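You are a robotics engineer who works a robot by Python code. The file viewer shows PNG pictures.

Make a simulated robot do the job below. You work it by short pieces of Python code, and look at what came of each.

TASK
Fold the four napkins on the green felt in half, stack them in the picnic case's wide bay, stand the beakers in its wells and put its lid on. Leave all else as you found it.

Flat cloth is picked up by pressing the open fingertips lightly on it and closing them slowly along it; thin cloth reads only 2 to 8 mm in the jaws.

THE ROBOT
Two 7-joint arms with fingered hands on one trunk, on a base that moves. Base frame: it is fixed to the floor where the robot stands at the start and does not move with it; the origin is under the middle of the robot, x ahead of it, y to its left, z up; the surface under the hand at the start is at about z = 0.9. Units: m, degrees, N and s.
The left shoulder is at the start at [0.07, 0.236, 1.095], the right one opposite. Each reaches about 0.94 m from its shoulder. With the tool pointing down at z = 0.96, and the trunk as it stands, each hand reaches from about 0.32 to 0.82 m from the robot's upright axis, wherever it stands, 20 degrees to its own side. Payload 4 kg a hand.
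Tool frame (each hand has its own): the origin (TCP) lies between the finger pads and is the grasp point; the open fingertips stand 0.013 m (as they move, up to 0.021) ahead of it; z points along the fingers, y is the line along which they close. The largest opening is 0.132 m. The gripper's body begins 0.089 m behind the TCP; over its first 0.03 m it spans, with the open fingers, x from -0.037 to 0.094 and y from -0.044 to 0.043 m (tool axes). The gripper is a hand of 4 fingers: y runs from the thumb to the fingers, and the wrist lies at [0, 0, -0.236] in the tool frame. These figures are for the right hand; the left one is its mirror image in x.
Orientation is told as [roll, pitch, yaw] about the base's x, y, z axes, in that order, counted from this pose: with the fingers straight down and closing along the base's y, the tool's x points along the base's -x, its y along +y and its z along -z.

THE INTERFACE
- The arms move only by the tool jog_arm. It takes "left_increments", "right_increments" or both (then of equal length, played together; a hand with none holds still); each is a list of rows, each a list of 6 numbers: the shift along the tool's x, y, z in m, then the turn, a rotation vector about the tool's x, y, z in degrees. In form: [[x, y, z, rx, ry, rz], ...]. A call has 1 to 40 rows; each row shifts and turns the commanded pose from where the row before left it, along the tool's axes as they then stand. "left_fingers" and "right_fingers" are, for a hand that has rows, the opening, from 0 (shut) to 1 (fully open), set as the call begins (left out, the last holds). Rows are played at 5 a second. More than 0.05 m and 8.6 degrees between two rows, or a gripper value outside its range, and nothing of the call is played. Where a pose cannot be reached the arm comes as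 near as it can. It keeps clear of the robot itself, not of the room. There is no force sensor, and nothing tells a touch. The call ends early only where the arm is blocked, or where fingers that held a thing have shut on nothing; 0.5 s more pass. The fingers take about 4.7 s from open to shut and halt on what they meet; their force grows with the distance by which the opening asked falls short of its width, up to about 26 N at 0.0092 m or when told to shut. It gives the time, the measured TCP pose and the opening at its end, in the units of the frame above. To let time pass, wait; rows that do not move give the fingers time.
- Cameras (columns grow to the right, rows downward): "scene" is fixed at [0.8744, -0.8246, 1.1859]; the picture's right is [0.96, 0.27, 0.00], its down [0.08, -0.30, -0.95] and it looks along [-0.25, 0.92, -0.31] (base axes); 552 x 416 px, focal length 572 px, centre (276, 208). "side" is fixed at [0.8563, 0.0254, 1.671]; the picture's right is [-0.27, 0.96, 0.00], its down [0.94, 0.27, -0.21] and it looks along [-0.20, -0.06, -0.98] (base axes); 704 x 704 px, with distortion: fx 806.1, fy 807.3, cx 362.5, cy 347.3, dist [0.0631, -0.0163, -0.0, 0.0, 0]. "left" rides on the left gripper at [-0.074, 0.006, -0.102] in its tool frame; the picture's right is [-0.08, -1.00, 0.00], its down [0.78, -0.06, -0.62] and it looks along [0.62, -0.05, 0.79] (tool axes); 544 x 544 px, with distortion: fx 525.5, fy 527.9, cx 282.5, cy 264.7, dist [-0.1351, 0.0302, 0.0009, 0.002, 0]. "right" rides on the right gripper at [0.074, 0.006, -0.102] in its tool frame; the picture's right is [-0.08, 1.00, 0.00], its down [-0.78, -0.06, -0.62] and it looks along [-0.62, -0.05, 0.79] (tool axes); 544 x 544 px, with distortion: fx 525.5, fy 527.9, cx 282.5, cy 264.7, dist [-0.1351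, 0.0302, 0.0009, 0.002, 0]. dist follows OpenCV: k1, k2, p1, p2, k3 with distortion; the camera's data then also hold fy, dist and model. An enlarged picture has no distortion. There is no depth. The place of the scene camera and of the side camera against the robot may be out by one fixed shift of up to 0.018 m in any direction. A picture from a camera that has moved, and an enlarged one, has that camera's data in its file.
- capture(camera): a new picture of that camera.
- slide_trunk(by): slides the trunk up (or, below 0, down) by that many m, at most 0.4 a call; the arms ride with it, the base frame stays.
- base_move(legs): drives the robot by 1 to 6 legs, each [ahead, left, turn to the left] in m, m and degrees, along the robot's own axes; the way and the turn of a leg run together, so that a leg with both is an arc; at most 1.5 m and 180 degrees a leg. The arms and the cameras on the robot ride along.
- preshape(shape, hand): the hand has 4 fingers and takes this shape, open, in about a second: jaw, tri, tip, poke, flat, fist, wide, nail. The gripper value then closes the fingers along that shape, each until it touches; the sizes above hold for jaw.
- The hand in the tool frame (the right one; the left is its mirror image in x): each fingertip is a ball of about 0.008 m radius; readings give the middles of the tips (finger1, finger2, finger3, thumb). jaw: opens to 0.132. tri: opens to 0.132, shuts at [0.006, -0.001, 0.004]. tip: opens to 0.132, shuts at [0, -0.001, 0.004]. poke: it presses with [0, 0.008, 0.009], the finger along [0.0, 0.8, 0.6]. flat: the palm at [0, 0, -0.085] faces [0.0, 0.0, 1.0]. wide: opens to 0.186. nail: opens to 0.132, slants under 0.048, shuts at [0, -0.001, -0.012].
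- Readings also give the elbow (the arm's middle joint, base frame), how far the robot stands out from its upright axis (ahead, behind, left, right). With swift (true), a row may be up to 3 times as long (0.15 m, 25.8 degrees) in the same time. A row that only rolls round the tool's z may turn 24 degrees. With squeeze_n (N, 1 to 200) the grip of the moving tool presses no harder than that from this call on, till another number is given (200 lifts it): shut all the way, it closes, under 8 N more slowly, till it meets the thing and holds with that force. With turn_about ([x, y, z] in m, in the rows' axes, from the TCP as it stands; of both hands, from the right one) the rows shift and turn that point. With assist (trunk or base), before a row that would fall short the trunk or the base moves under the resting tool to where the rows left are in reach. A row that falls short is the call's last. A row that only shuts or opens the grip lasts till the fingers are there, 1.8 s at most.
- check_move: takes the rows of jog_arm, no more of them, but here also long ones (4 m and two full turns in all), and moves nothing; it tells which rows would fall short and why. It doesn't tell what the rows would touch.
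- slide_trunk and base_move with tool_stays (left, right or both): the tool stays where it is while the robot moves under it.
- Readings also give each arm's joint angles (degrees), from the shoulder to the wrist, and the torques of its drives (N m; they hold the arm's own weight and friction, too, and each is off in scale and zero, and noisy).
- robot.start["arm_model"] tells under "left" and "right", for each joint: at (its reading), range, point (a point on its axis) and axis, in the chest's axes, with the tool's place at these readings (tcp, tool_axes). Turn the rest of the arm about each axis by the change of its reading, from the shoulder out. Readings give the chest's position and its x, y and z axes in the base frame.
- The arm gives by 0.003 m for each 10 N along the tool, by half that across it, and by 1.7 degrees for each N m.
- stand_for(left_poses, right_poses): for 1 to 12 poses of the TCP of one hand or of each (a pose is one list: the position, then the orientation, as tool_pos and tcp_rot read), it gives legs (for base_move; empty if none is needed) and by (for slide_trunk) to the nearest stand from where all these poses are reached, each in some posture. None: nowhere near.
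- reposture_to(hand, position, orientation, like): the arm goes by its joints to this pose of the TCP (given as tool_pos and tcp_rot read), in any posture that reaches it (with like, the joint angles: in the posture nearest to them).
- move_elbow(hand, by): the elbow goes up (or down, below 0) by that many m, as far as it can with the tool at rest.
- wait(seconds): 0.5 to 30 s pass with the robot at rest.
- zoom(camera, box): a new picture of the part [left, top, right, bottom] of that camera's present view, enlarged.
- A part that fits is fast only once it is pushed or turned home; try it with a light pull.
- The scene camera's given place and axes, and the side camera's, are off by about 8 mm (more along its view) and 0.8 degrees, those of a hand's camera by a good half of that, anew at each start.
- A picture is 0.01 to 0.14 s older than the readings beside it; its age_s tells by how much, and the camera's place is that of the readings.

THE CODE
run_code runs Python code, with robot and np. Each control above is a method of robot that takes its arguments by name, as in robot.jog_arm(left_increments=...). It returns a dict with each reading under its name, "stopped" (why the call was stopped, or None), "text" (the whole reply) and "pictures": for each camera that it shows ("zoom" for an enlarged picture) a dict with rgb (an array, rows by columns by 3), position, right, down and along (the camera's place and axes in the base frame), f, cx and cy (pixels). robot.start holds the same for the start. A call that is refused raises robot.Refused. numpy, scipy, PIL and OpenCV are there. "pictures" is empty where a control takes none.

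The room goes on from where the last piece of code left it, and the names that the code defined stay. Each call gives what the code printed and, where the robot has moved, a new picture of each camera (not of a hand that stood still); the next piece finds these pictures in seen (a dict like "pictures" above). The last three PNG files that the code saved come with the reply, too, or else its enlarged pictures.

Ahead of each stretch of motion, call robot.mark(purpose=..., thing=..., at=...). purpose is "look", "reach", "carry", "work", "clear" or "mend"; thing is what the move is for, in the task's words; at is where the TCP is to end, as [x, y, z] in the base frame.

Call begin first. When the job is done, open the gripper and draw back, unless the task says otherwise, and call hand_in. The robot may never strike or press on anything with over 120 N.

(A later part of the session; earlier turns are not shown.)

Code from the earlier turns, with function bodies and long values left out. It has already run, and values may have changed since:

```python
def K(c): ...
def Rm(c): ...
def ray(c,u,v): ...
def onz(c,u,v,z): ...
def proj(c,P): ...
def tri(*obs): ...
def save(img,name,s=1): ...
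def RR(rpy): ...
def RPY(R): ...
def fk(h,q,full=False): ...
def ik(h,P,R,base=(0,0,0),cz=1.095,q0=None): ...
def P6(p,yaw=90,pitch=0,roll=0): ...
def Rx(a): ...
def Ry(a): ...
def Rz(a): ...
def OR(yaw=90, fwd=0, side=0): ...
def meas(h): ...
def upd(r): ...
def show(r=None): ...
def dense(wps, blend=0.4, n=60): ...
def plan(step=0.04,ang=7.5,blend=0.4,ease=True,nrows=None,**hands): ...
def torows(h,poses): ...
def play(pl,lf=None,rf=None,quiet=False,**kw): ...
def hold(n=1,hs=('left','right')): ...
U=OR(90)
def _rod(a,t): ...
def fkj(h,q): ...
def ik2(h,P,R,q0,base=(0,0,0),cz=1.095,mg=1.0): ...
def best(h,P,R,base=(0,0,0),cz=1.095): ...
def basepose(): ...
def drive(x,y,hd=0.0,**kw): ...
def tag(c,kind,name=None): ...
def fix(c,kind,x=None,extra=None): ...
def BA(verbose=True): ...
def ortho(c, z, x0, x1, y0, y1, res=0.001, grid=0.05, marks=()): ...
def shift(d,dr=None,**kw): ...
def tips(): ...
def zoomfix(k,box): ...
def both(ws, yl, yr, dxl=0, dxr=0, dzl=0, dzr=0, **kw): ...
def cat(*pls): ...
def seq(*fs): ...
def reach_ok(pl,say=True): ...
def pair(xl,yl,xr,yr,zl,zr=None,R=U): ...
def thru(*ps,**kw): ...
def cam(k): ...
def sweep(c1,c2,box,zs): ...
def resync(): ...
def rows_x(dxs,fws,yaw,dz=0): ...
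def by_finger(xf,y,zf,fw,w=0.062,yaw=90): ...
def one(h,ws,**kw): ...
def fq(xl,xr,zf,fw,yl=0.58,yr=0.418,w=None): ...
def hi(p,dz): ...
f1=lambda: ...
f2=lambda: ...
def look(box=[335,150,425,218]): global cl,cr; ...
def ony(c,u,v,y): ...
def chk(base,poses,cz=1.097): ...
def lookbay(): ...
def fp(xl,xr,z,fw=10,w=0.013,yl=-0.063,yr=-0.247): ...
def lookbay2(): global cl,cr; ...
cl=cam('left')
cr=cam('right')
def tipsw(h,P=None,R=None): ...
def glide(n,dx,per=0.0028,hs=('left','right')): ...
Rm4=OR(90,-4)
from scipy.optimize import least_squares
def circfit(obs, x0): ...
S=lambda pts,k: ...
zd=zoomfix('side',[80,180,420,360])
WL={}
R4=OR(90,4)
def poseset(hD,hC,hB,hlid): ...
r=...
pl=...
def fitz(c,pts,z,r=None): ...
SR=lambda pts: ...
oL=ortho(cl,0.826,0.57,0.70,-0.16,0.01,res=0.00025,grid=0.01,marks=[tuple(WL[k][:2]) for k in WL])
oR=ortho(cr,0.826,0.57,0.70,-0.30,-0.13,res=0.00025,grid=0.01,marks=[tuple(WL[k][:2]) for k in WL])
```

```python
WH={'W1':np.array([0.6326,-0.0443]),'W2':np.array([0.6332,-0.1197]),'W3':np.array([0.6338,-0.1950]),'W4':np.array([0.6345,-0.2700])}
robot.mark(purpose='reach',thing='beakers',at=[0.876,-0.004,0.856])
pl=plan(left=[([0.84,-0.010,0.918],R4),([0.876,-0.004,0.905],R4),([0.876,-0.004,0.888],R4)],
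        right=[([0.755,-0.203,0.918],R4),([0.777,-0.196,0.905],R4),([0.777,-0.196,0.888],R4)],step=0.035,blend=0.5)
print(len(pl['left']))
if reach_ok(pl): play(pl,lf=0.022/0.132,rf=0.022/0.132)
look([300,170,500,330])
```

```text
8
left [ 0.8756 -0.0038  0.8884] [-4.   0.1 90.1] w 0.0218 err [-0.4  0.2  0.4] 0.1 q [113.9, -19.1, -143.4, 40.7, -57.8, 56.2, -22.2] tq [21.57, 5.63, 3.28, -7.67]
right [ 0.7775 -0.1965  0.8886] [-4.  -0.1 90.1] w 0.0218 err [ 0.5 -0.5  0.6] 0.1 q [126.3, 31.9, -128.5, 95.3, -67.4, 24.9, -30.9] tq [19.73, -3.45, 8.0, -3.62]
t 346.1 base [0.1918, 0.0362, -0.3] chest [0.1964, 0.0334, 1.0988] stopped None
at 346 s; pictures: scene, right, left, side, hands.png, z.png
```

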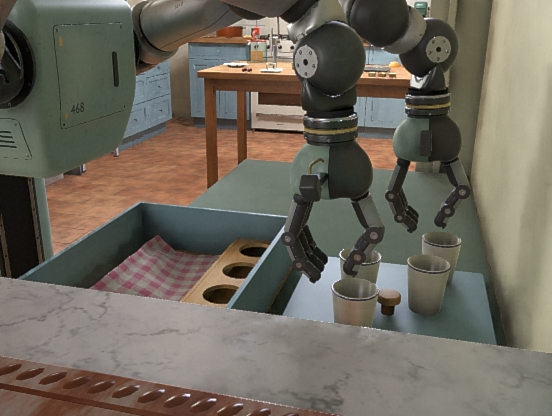

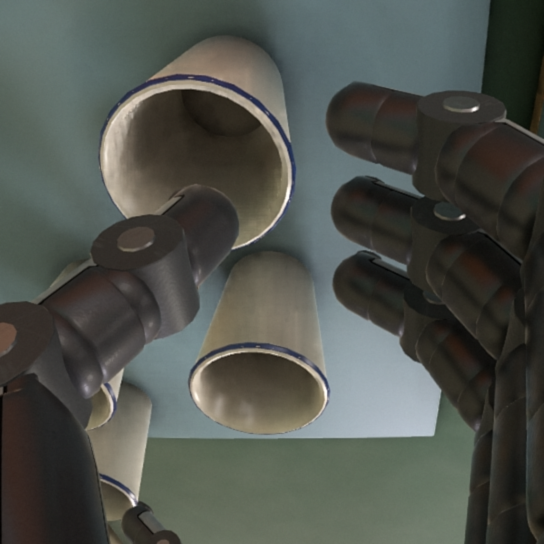

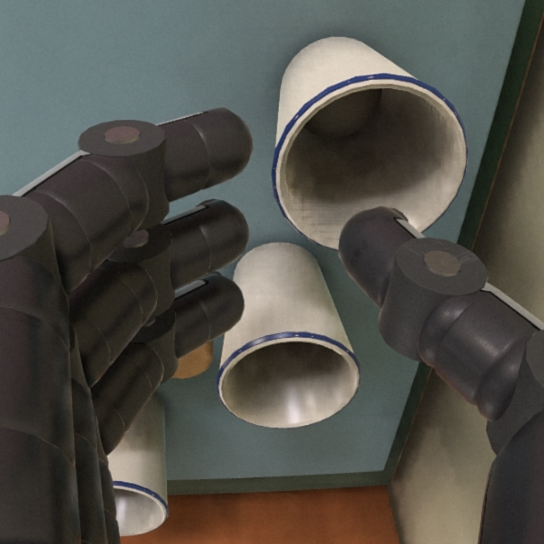

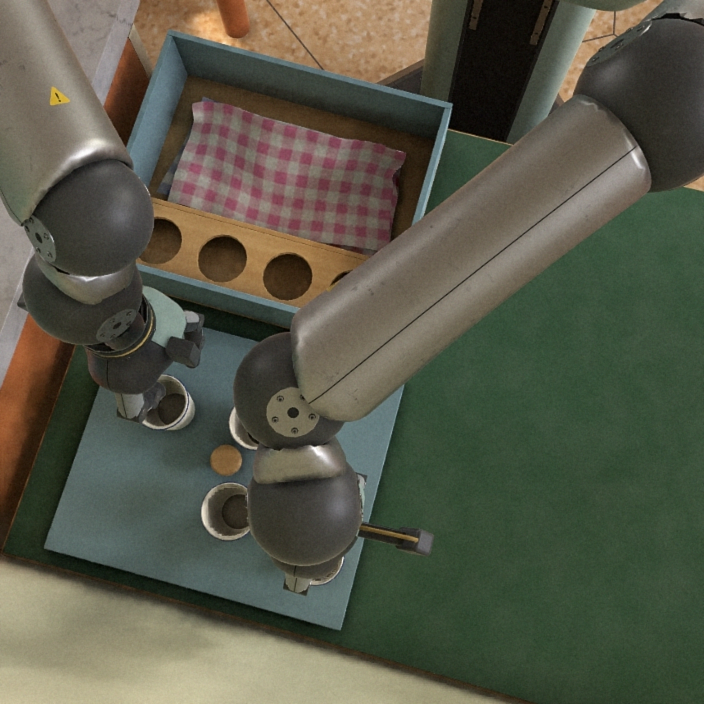

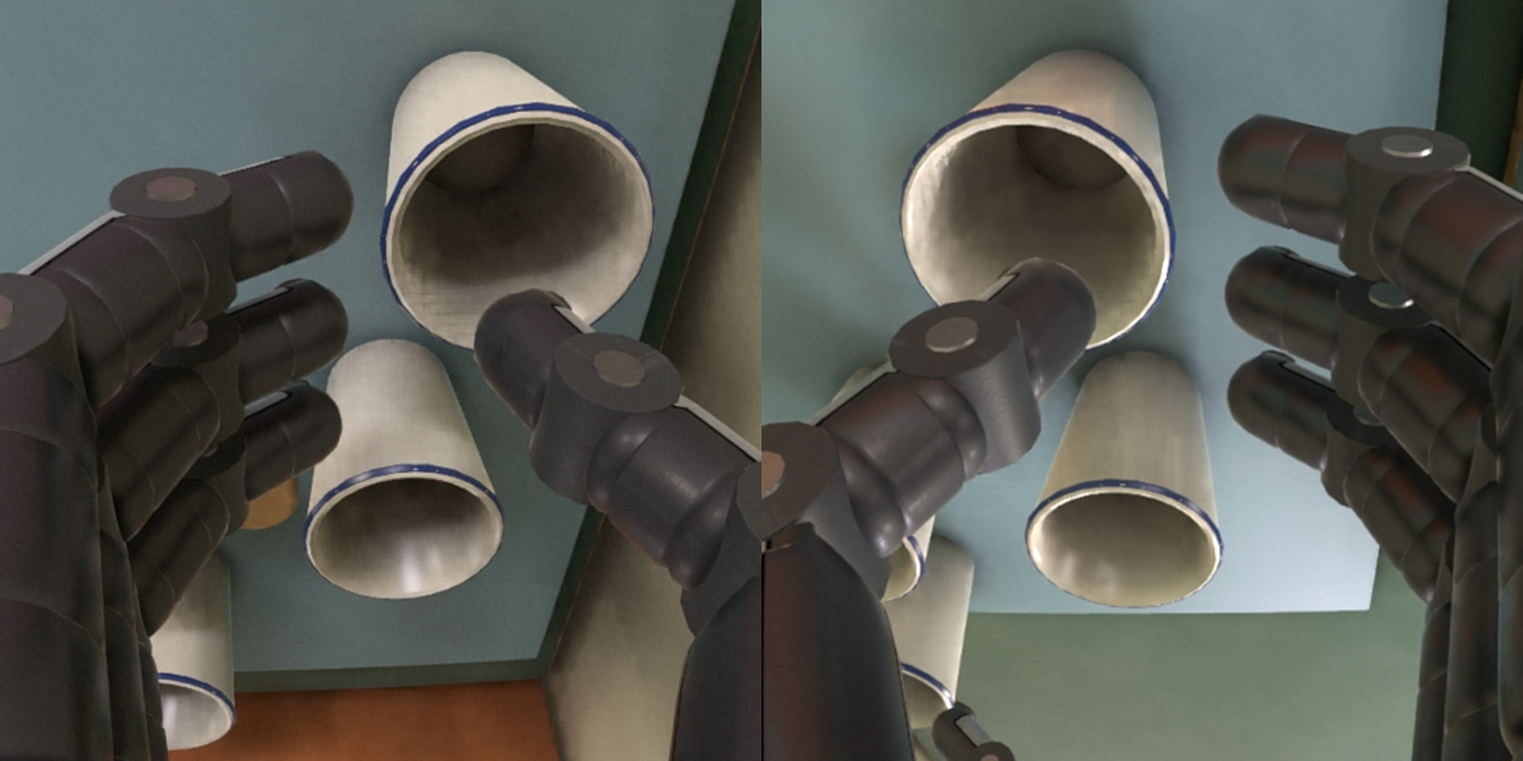

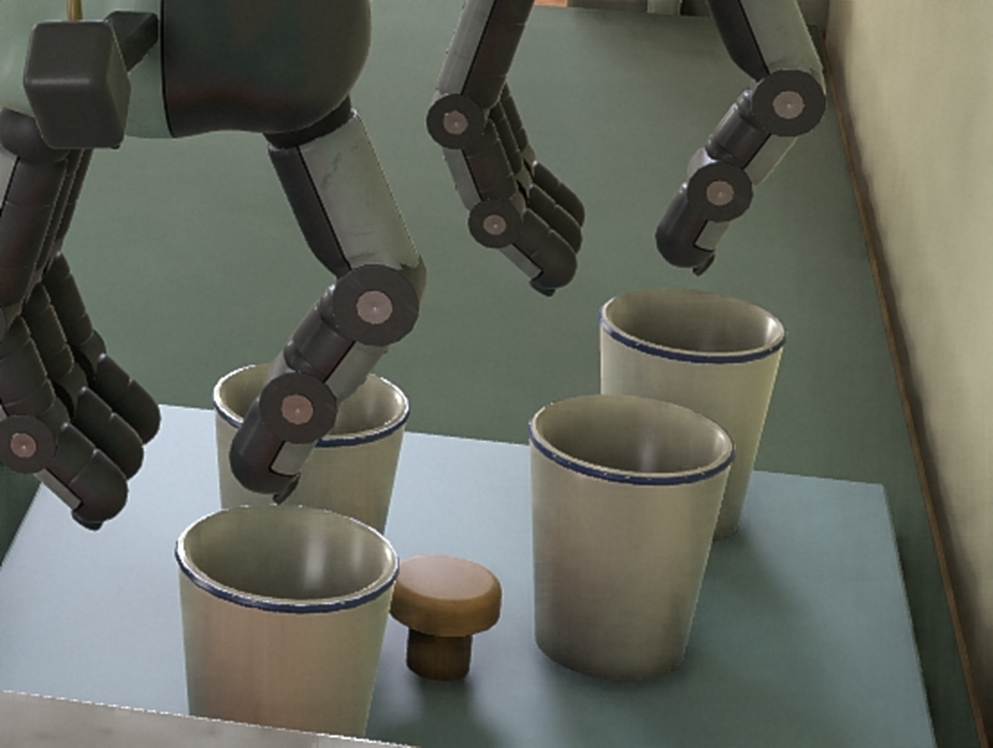

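```python
def rimfit(c,pts,x0,r=0.0283,tilt=False):
    th=np.linspace(0,2*np.pi,720)
    def circ(p):
        a=p[3] if tilt else 0;b=p[4] if tilt else 0
        Rr=Ry(a)@Rx(b)
        return p[:3]+(Rr@np.vstack([r*np.cos(th),r*np.sin(th),0*th])).T
    def res(p):
        C=circ(np.array(p));uv=np.array([proj(c,q) for q in C[::4]])[:,:2]
        out=[]
        for u,v in pts:
            d=np.hypot(uv[:,0]-u,uv[:,1]-v);i=np.argmin(d);a=uv[(i-1)%len(uv)];b=uv[(i+1)%len(uv)];t=(b-a)/np.linalg.norm(b-a+1e-9)
            out.append(t[0]*(v-uv[i,1])-t[1]*(u-uv[i,0]))
        return out
    s=least_squares(res,list(x0)+([0,0] if tilt else []),x_scale=[0.001]*3+([1,1] if tilt else []),diff_step=None);return s.x.round(4),np.abs(s.fun).max().round(2)
print(proj(cl,[0.9,0,0.86]))
pL=S([(381,245),(400,178),(455,125),(520,105),(600,120),(645,165),(655,215),(635,283),(405,308),(445,340)],1.4)
pR=SR([(900,212),(915,163),(960,120),(1020,106),(1090,120),(1150,172),(1176,235),(1160,300),(1120,338),(920,280)])
print('D',rimfit(cl,pL,[0.9,-0.004,0.862]));print('A',rimfit(cr,pR,[0.8,-0.196,0.862]))
print('C',rimfit(cl,S([(304,535),(400,466),(505,525),(400,599),(330,490),(480,487),(480,575),(335,580)],1.4),[0.88,-0.1,0.862]))
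print('B',rimfit(cr,SR([(1025,535),(1115,481),(1224,545),(1130,607),(1055,495),(1195,505),(1195,590),(1055,585)]),[0.8,-0.1,0.862]))
for h in ('left','right'): print(h,np.round(tipsw(h),4).tolist())
```

```text
[[365.0834 180.1009]]
Traceback (most recent call last):
  File "code171", line 18, in <module>
    print('D',rimfit(cl,pL,[0.9,-0.004,0.862]));print('A',rimfit(cr,pR,[0.8,-0.196,0.862]))
              ~~~~~~^^^^^^^^^^^^^^^^^^^^^^^^^^
  File "code171", line 14, in rimfit
    s=least_squares(res,list(x0)+([0,0] if tilt else []),x_scale=[0.001]*3+([1,1] if tilt else []),diff_step=None);return s.x.round(4),np.abs(s.fun).max().round(2)
  File "code171", line 11, in res
    d=np.hypot(uv[:,0]-u,uv[:,1]-v);i=np.argmin(d);a=uv[(i-1)%len(uv)];b=uv[(i+1)%len(uv)];t=(b-a)/np.linalg.norm(b-a+1e-9)
                         ~~^^^^^
IndexError: index 1 is out of bounds for axis 1 with size 1
at 346 s; pictures: none, as the robot has not moved
```

```python
def rimfit(obs,x0,r=0.0283,tilt=False):
    def res(p):
        p=np.array(p);n=(Ry(p[3])@Rx(p[4]))[:,2] if tilt else np.array([0,0,1.])
        out=[]
        for c,pts in obs:
            for u,v in pts:
                a=onz(c,u,v,0.86);b=onz(c,u,v,0.76);d=b-a
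                t=np.dot(p[:3]-a,n)/np.dot(d,n);q=a+t*d
                out.append(np.linalg.norm(q-p[:3])-r)
        return np.array(out)*1000
    s=least_squares(res,list(x0)+([0,0] if tilt else []),x_scale=[0.001]*3+([1,1] if tilt else []));return s.x.round(4),np.abs(s.fun).max().round(2)
print('D',rimfit([(cl,pL)],[0.9,-0.004,0.862]));print('A',rimfit([(cr,pR)],[0.8,-0.196,0.862]))
print('C',rimfit([(cl,S([(304,535),(400,466),(505,525),(400,599),(330,490),(480,487),(480,575),(335,580)],1.4))],[0.88,-0.1,0.862]))
print('B',rimfit([(cr,SR([(1025,535),(1115,481),(1224,545),(1130,607),(1055,495),(1195,505),(1195,590),(1055,585)]))],[0.8,-0.1,0.862]))
for h in ('left','right'): print(h,np.round(tipsw(h),4).tolist())
```

```text
D (array([0.9023, 0.0011, 0.857 ]), np.float64(0.33))
A (array([ 0.8025, -0.1994,  0.8609]), np.float64(0.19))
C (array([ 0.8868, -0.0911,  0.8582]), np.float64(1.24))
B (array([ 0.7953, -0.1017,  0.8612]), np.float64(0.92))
left [[0.8581, 0.019, 0.882], [0.8568, -0.0037, 0.8817], [0.8569, -0.0264, 0.8816], [0.8973, -0.0045, 0.8859]]
right [[0.759, -0.2197, 0.8823], [0.759, -0.1973, 0.883], [0.7594, -0.1728, 0.8825], [0.7976, -0.1966, 0.8858]]
at 346 s; pictures: none, as the robot has not moved
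```

```python
import cv2
ims=[]
for h,c in (('left',cl),('right',cr)):
    im=np.clip(c['rgb']*1.6,0,255).astype(np.uint8).copy();im=cv2.resize(im,None,fx=2,fy=2)
    for t in tipsw(h):
        u,v=proj(c,t)[0];d=np.dot(t-np.array(c['position']),np.array(c['along']));rr=0.008/d*c['f']
        cv2.circle(im,(int(u*2),int(v*2)),int(rr*2),(0,255,0),1)
    ims.append(im[100:800,300:900])
save(np.hstack(ims),'t.png',1.1)
zs=zoomfix('scene',[280,180,480,330]);im=zs['rgb'].astype(np.uint8).copy();im=cv2.resize(im,None,fx=2,fy=2)
for h in ('left','right'):
    for t in tipsw(h):
        u,v=proj(zs,t)[0];d=np.dot(t-np.array(zs['position']),np.array(zs['along']));cv2.circle(im,(int(u*2),int(v*2)),int(0.008/d*zs['f']*2),(0,255,0),1)
save(im,'t2.png',1.0)
```

```text
at 346 s; pictures: t.png, t2.png
```

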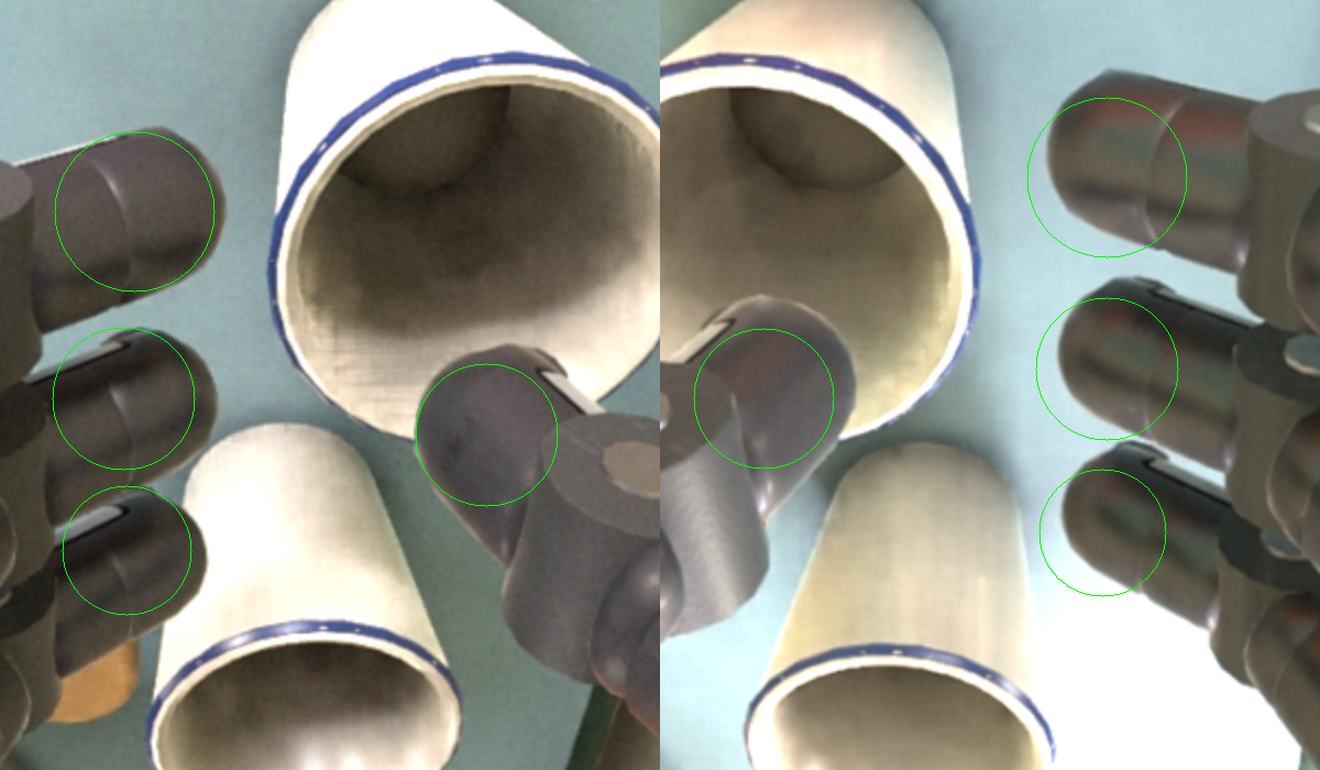

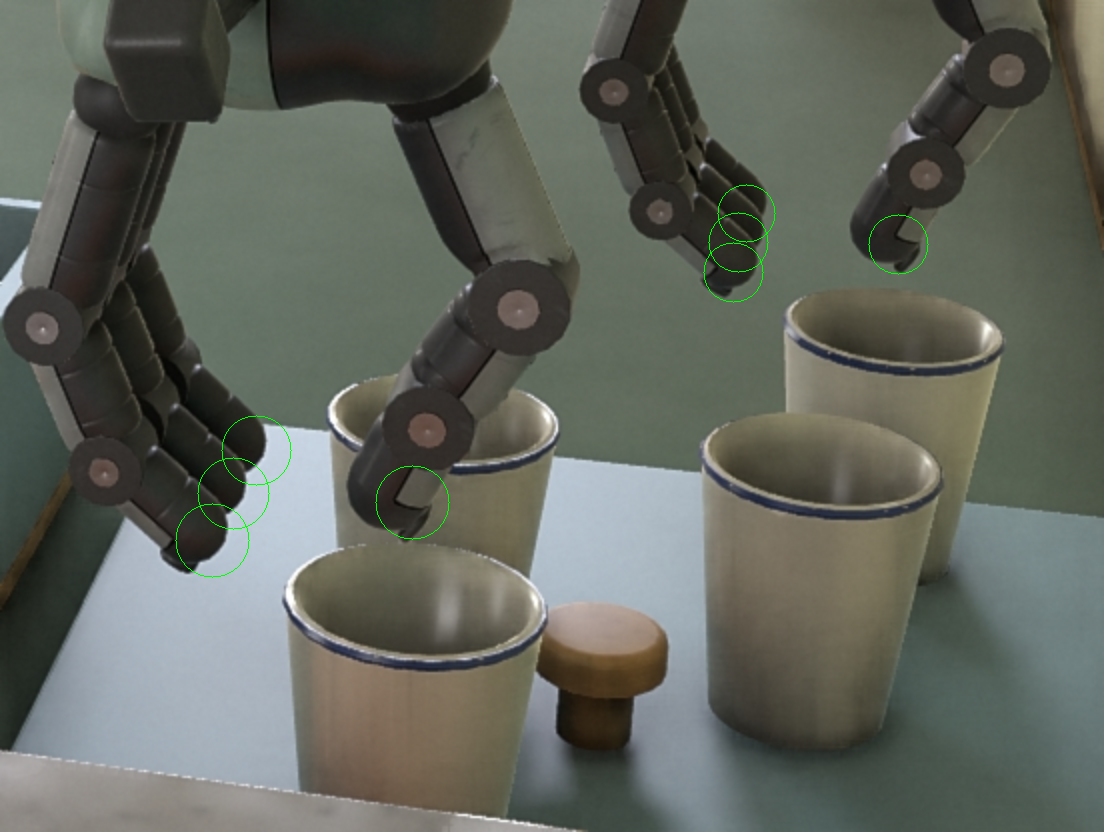

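```python
pl=plan(left=[([0.8757,-0.0015,0.853],R4)],right=[([0.7783,-0.1963,0.853],R4)],step=0.015)
if reach_ok(pl): play(pl,quiet=True)
try:
    play(hold(3),lf=0.0,rf=0.0,squeeze_n=18)
except RuntimeError as e: print(e)
tips()
look([300,190,500,340])
```

```text
left [ 0.875  -0.0016  0.8541] [-3.9  0.1 90. ] w 0.0 err [-0.7 -0.1  1.1] 0.1 q [111.0, -17.8, -141.6, 42.4, -56.9, 51.4, -21.4] tq [22.1, 5.1, 3.37, -8.42]
right [ 0.7788 -0.1966  0.8535] [-3.9 -0.1 90.1] w 0.0 err [ 0.5 -0.3  0.5] 0.2 q [121.1, 33.0, -126.4, 95.2, -67.1, 20.4, -31.0] tq [19.76, -2.81, 8.08, -2.54]
t 349.9 base [0.1918, 0.0362, -0.3] chest [0.1966, 0.0333, 1.099] stopped None
left [[0.0016, 0.0027], [0.0094, 0.0054], [0.002, 0.0036], [-0.0061, 0.0019]]
right [[0.0032, 0.0031], [0.0084, 0.0059], [0.0006, 0.0034], [-0.0067, 0.0019]]
at 350 s; pictures: scene, right, left, side, hands.png, z.png
```

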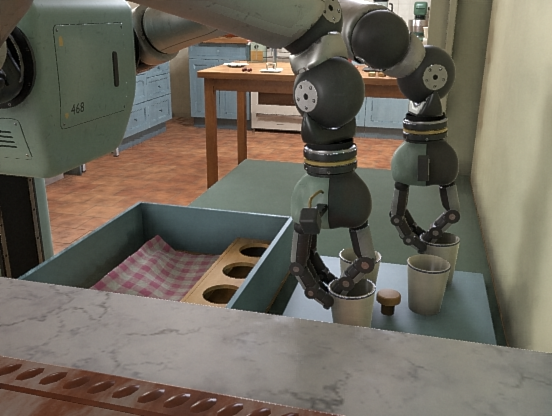

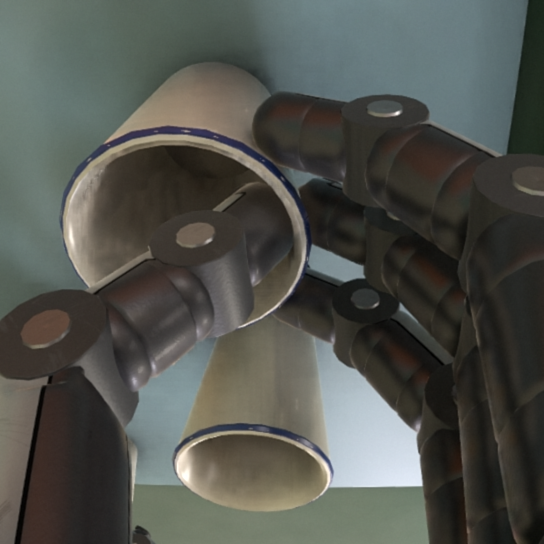

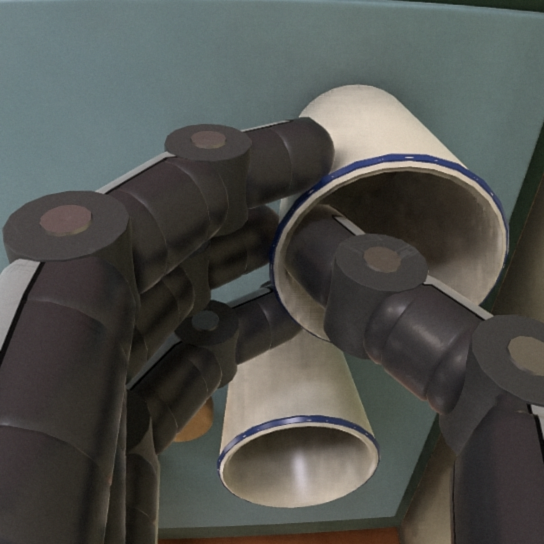

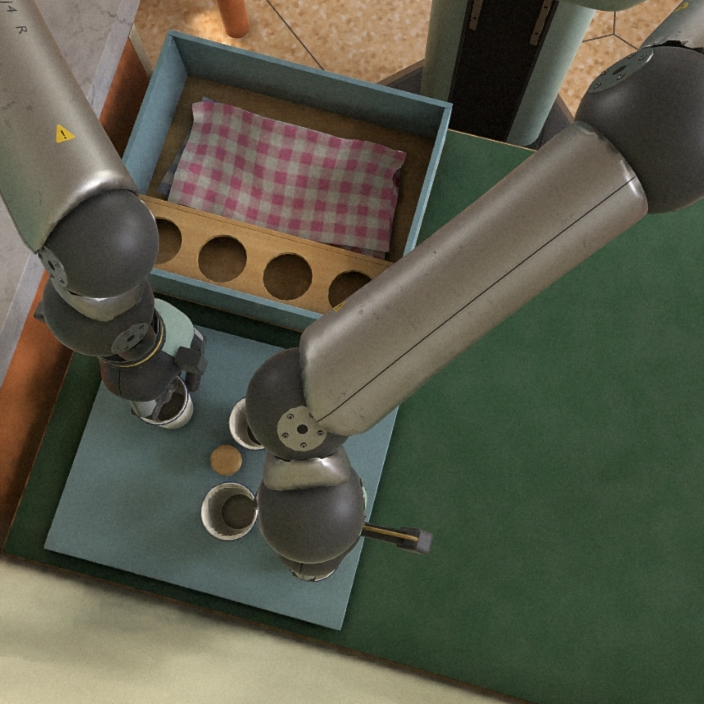

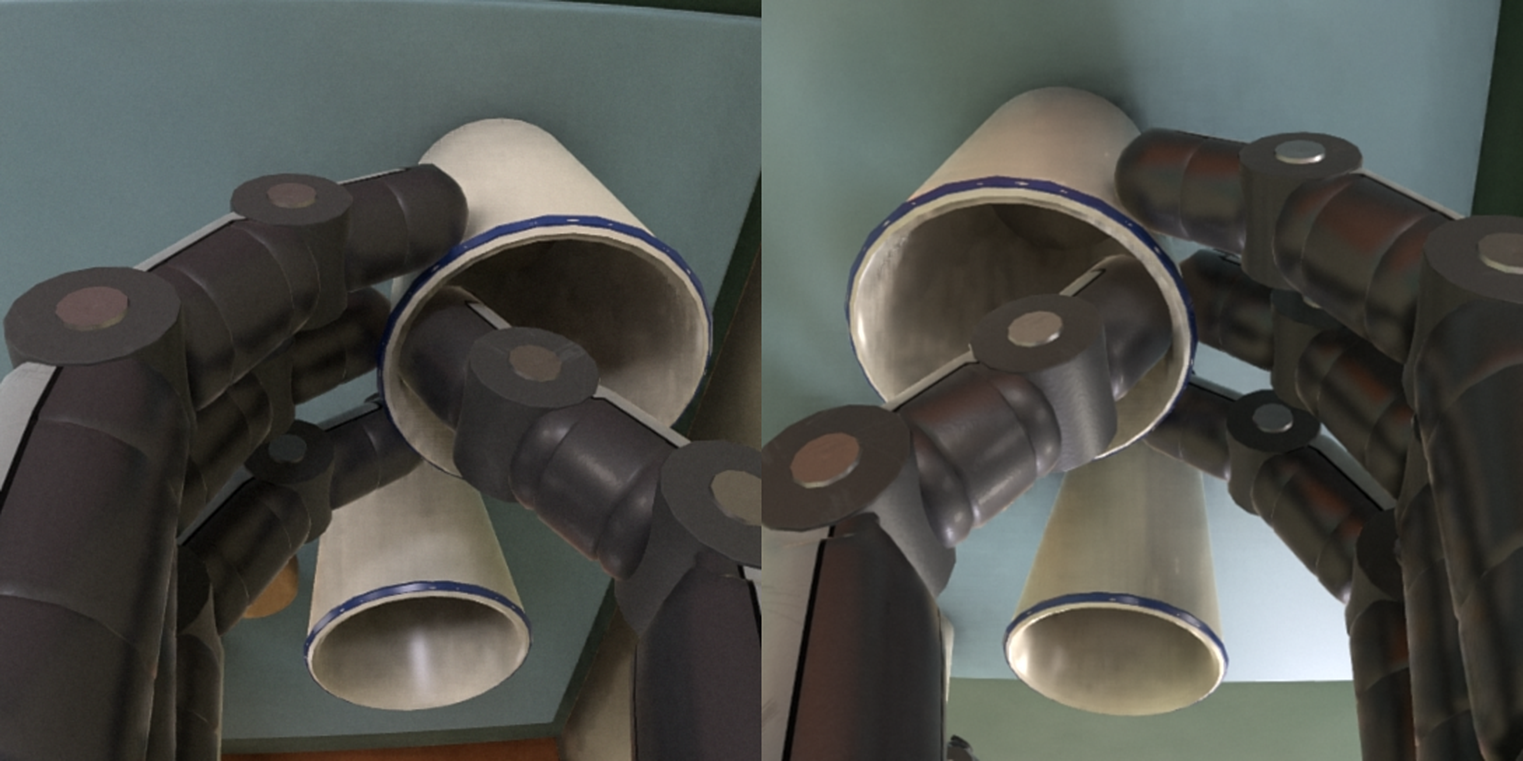

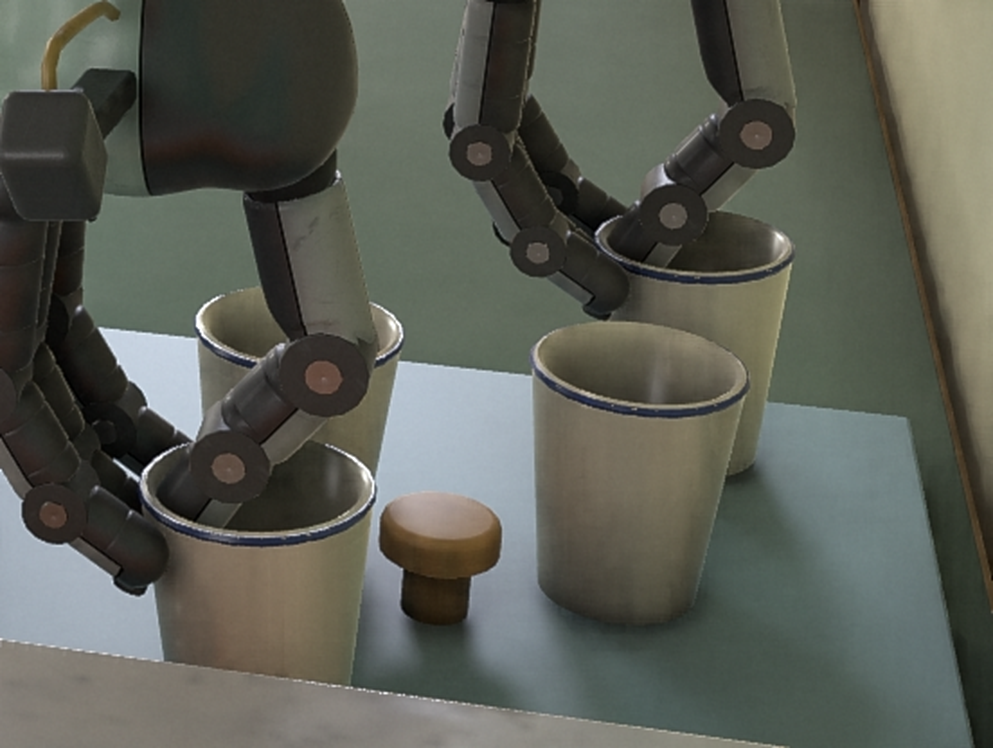

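```python
robot.mark(purpose='carry',thing='beakers',at=[0.607,-0.044,0.847])
pl=plan(left=[([0.873,-0.0015,0.885],R4),([0.845,-0.004,0.945],R4)],right=[([0.778,-0.1963,0.885],R4),([0.770,-0.203,0.945],R4)],step=0.02,blend=0.5)
if reach_ok(pl): play(pl)
tips()
look([280,130,480,280]);zs=zoomfix('scene',[280,130,480,280])
```

```text
left [ 0.8441 -0.0038  0.9465] [-4.   0.2 90. ] w 0.0 err [-0.9  0.2  1.5] 0.2 q [123.0, -14.8, -135.6, 51.2, -62.9, 54.0, -22.1] tq [19.92, 6.3, 4.05, -8.36]
right [ 0.7706 -0.2032  0.9456] [-3.9 -0.1 90.1] w 0.0 err [ 0.6 -0.2  0.6] 0.2 q [130.0, 33.3, -123.7, 93.8, -75.8, 28.4, -34.9] tq [18.75, -4.79, 8.11, -3.45]
t 351.6 base [0.1918, 0.0362, -0.3] chest [0.1964, 0.0334, 1.0989] stopped None
left [[-0.0004, 0.0032], [0.0094, 0.0054], [0.002, 0.0036], [-0.0049, 0.0034]]
right [[0.0032, 0.0031], [0.0084, 0.0059], [0.0006, 0.0034], [-0.0067, 0.0019]]
at 352 s; pictures: scene, right, left, side, hands.png, z.png
```

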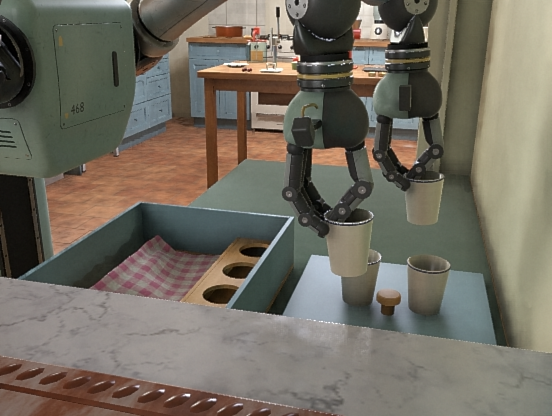

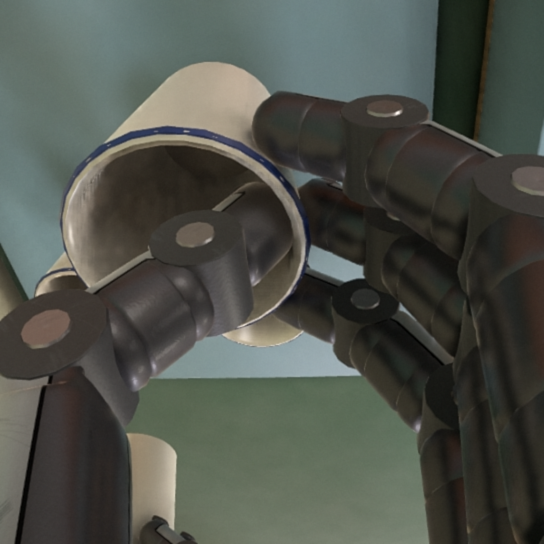

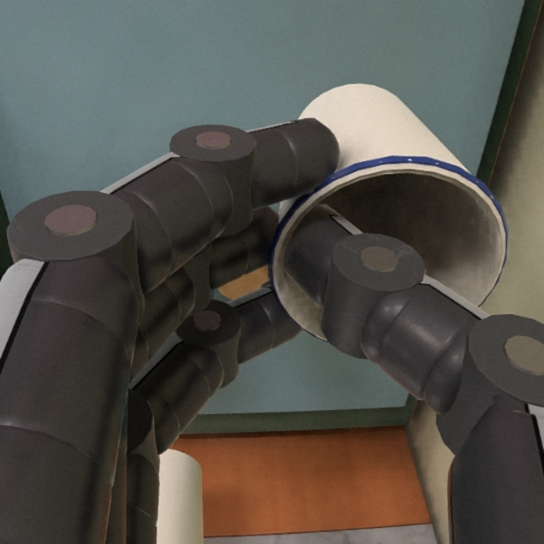

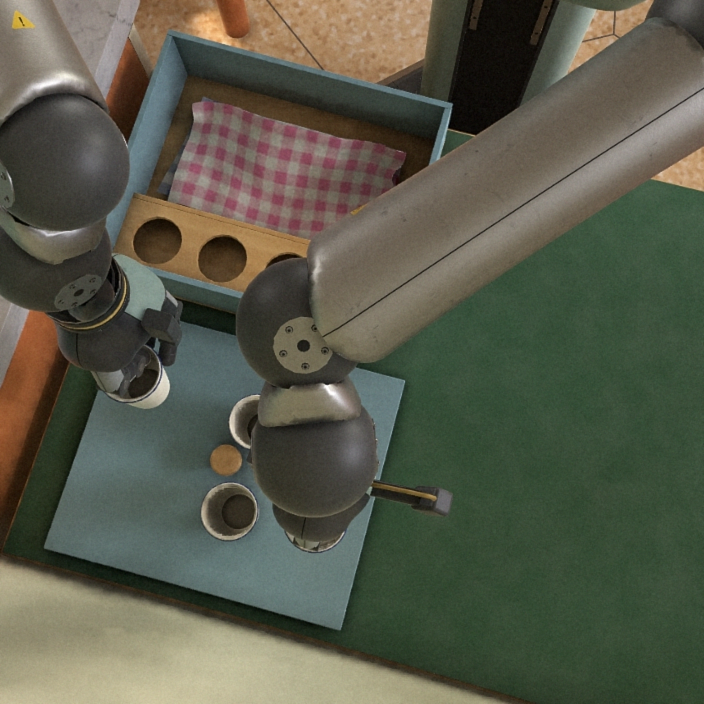

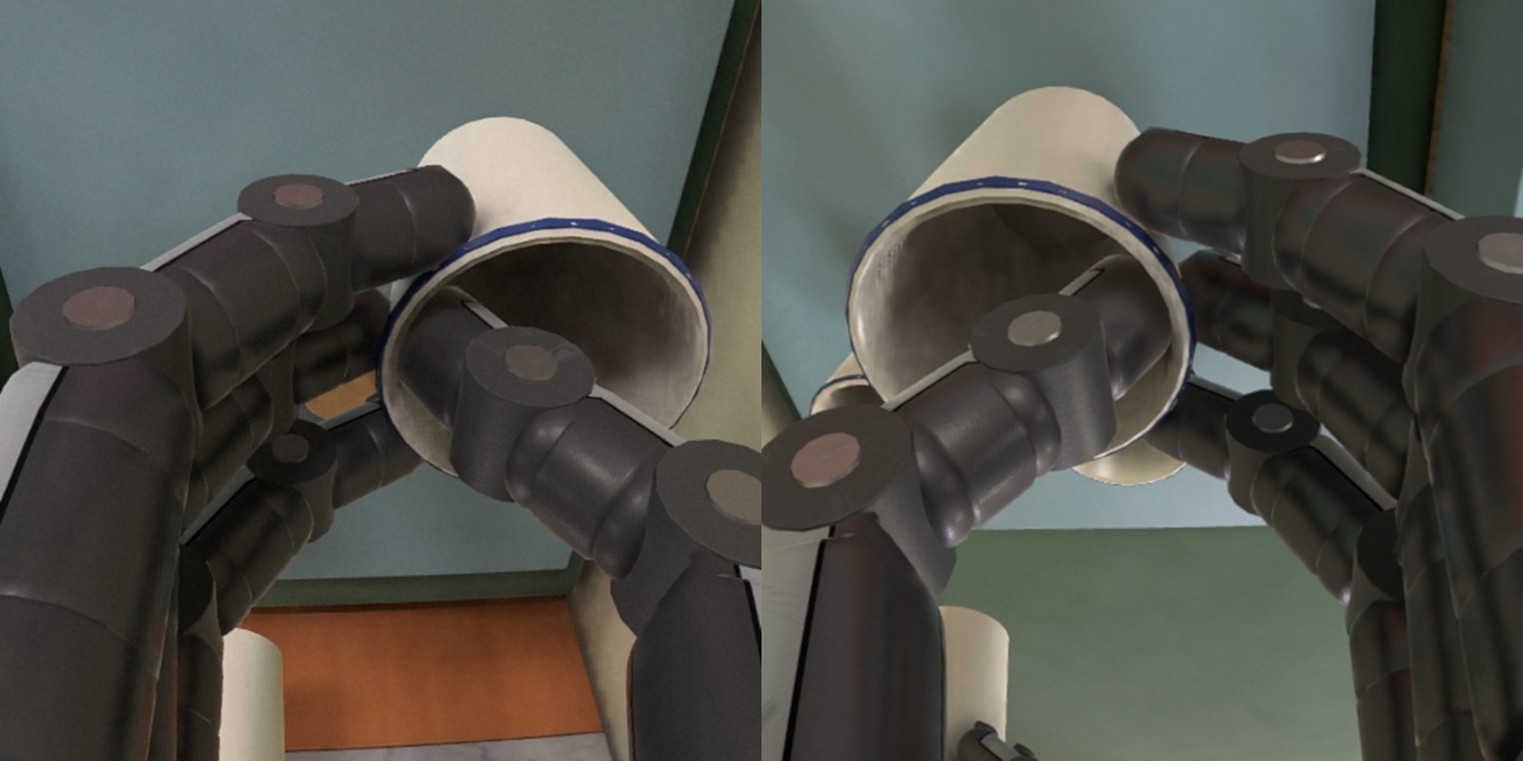

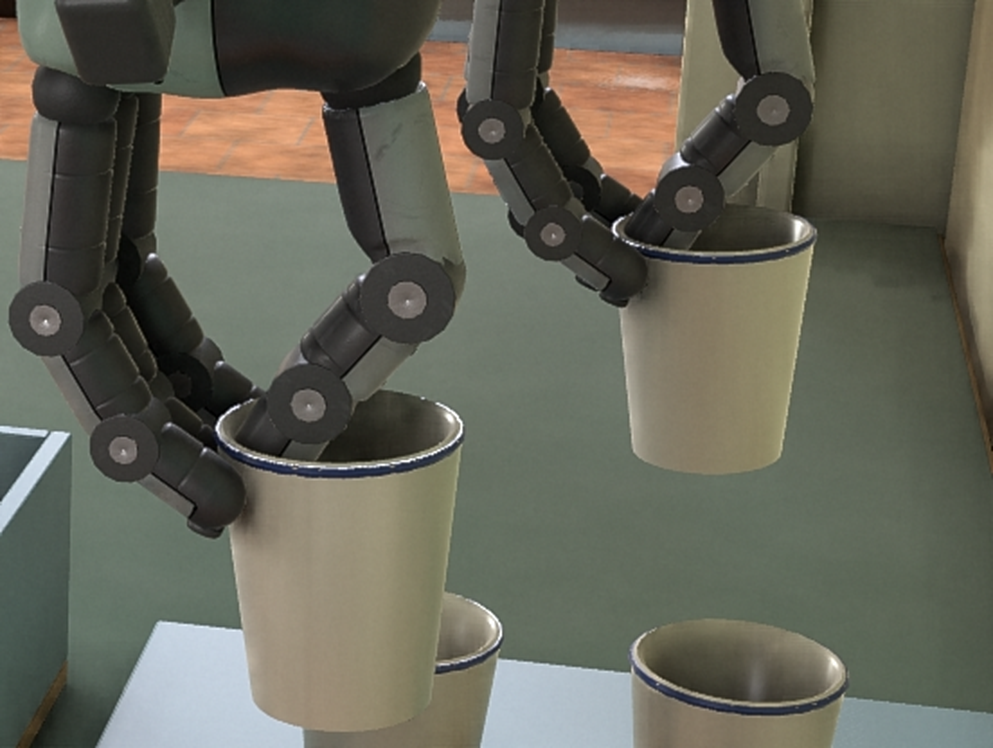

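```python
def mid(c,a,b,y,k=1.8):
    p=ony(c,a[0]/k,a[1]/k,y);q=ony(c,b[0]/k,b[1]/k,y);return (p+q)/2,np.linalg.norm(p-q)
for n,h,y,rim,base in (('A','right',-0.203,[(215,428),(465,432)],[(252,697),(431,703)]),('D','left',-0.004,[(611,227),(817,234)],[(631,448),(779,455)])):
    r_,d1=mid(zs,*rim,y);b_,d2=mid(zs,*base,y);ax=r_-b_
    print(n,r_.round(4),b_.round(4),round(d1,4),round(d2,4),'tilt',np.degrees(np.arctan2(ax[0],ax[2])).round(1),'len',np.linalg.norm(ax).round(4),'TCP',meas(h)[0])
pL=S([(376,365),(400,300),(470,238),(560,219),(640,235),(695,275),(713,330),(700,395),(400,440),(440,470)],1.4)
pR=SR([(846,305),(862,245),(920,198),(1000,180),(1090,196),(1165,255),(1197,335),(1180,400),(1135,442),(865,375)])
print('D',rimfit([(cl,pL)],[0.87,-0.004,0.952],tilt=True),rimfit([(cl,pL)],[0.87,-0.004,0.952]))
print('A',rimfit([(cr,pR)],[0.8,-0.2,0.952],tilt=True),rimfit([(cr,pR)],[0.8,-0.2,0.952]))
# foot of each beaker from its own hand camera
fL=S([(425,155),(450,130),(500,117),(545,127),(565,145)],1.4);fR=SR([(1000,115),(1020,97),(1055,86),(1100,96),(1135,128)])
for z in (0.885,0.888,0.891): print(z,fitz(cl,fL,z,0.0205),fitz(cr,fR,z,0.0205))
zd=zoomfix('side',[80,320,200,440]);save(np.clip(zd['rgb']*1.2,0,255),'zd.png',1.2)
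```

```text
A [ 0.7872 -0.203   0.9554] [ 0.7913 -0.203   0.888 ] 0.0573 0.0424 tilt -3.5 len 0.0675 TCP [ 0.7706 -0.2032  0.9456]
D [ 0.864  -0.004   0.9546] [ 0.8678 -0.004   0.8877] 0.057 0.0421 tilt -3.3 len 0.0671 TCP [ 0.8441 -0.0038  0.9465]
D (array([ 0.8684, -0.004 ,  0.9522, -4.1972, -0.5293]), np.float64(0.32)) (array([ 0.8684, -0.0032,  0.953 ]), np.float64(1.08))
A (array([ 0.7904, -0.2079,  0.9555, -3.6268, -0.8937]), np.float64(0.25)) (array([ 0.7907, -0.2083,  0.9559]), np.float64(0.81))
0.885 (array([ 0.8716, -0.004 ]), np.float64(0.0003)) (array([ 0.7951, -0.2069]), np.float64(0.0003))
0.888 (array([ 0.871 , -0.0031]), np.float64(0.0003)) (array([ 0.7945, -0.2077]), np.float64(0.0004))
0.891 (array([ 0.8703, -0.0022]), np.float64(0.0003)) (array([ 0.7938, -0.2085]), np.float64(0.0005))
at 352 s; pictures: zd.png
```

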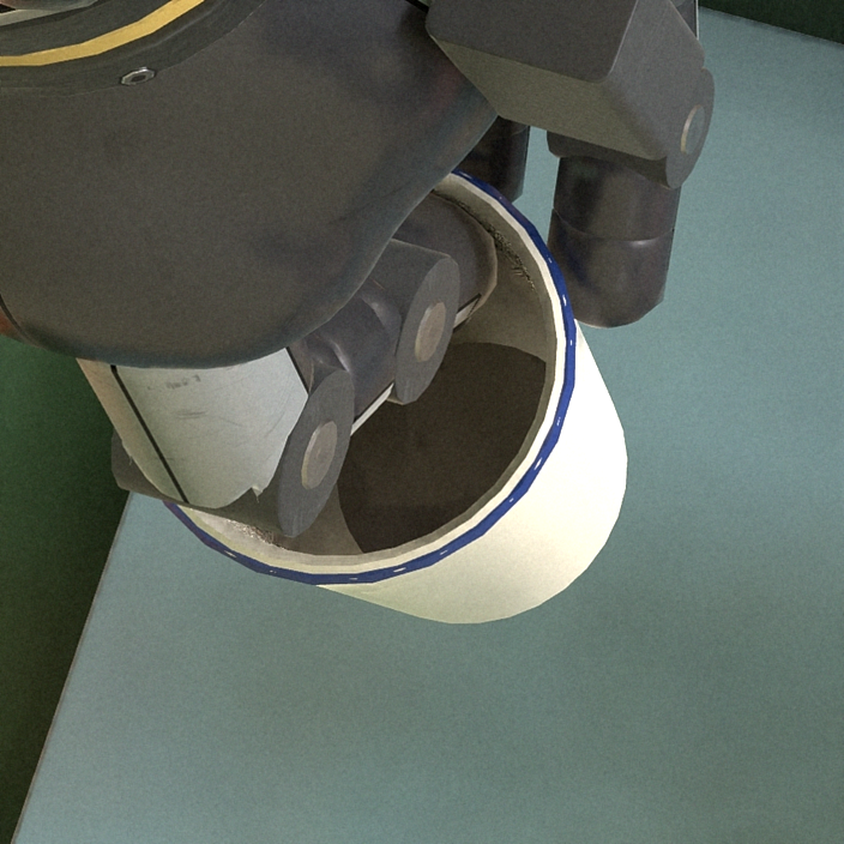

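```python
robot.mark(purpose='carry',thing='beakers',at=[0.609,-0.044,0.846])
R05=OR(90,0.4)
pl=plan(left=[([0.72,-0.025,0.955],OR(90,2)),([0.612,-0.044,0.950],R05),([0.609,-0.044,0.920],R05),([0.609,-0.044,0.896],R05)],
        right=[([0.70,-0.235,0.955],OR(90,2)),([0.616,-0.267,0.950],R05),([0.6135,-0.267,0.920],R05),([0.6135,-0.267,0.894],R05)],step=0.03,blend=0.4)
print(len(pl['left']))
for h in pl: print([(round(p[0][0],3),round(p[0][2],3)) for p in pl[h]])
if reach_ok(pl): play(pl)
zd=zoomfix('side',[80,130,420,360]);save(np.clip(zd['rgb']*1.3,0,255),'side.png',1.5)
look([150,190,300,310])
```

```text
11
[(np.float64(0.831), np.float64(0.946)), (np.float64(0.803), np.float64(0.948)), (np.float64(0.775), np.float64(0.951)), (np.float64(0.746), np.float64(0.953)), (np.float64(0.718), np.float64(0.954)), (np.float64(0.69), np.float64(0.953)), (np.float64(0.662), np.float64(0.952)), (np.float64(0.634), np.float64(0.95)), (np.float64(0.611), np.float64(0.937)), (np.float64(0.609), np.float64(0.909)), (np.float64(0.609), np.float64(0.896))]
[(np.float64(0.762), np.float64(0.946)), (np.float64(0.746), np.float64(0.948)), (np.float64(0.731), np.float64(0.951)), (np.float64(0.714), np.float64(0.953)), (np.float64(0.696), np.float64(0.954)), (np.float64(0.676), np.float64(0.953)), (np.float64(0.655), np.float64(0.952)), (np.float64(0.633), np.float64(0.95)), (np.float64(0.615), np.float64(0.937)), (np.float64(0.614), np.float64(0.908)), (np.float64(0.614), np.float64(0.894))]
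left [ 0.6085 -0.044   0.8974] [-0.3 -0.1 90. ] w 0.0 err [-0.5  0.   1.4] 0.1 q [124.0, -0.6, -105.6, 103.2, -66.5, 29.0, 15.2] tq [14.44, 5.57, 8.84, -5.17]
right [ 0.6144 -0.2674  0.8946] [-0.3  0.  90.1] w 0.0 err [ 0.9 -0.4  0.6] 0.1 q [140.2, 55.9, -130.5, 127.0, -77.0, 22.1, -26.0] tq [12.74, -8.84, 7.83, -3.01]
t 354.9 base [0.1918, 0.0362, -0.3] chest [0.1955, 0.0332, 1.0986] stopped None
at 355 s; pictures: scene, right, left, side, side.png, hands.png, z.png
```

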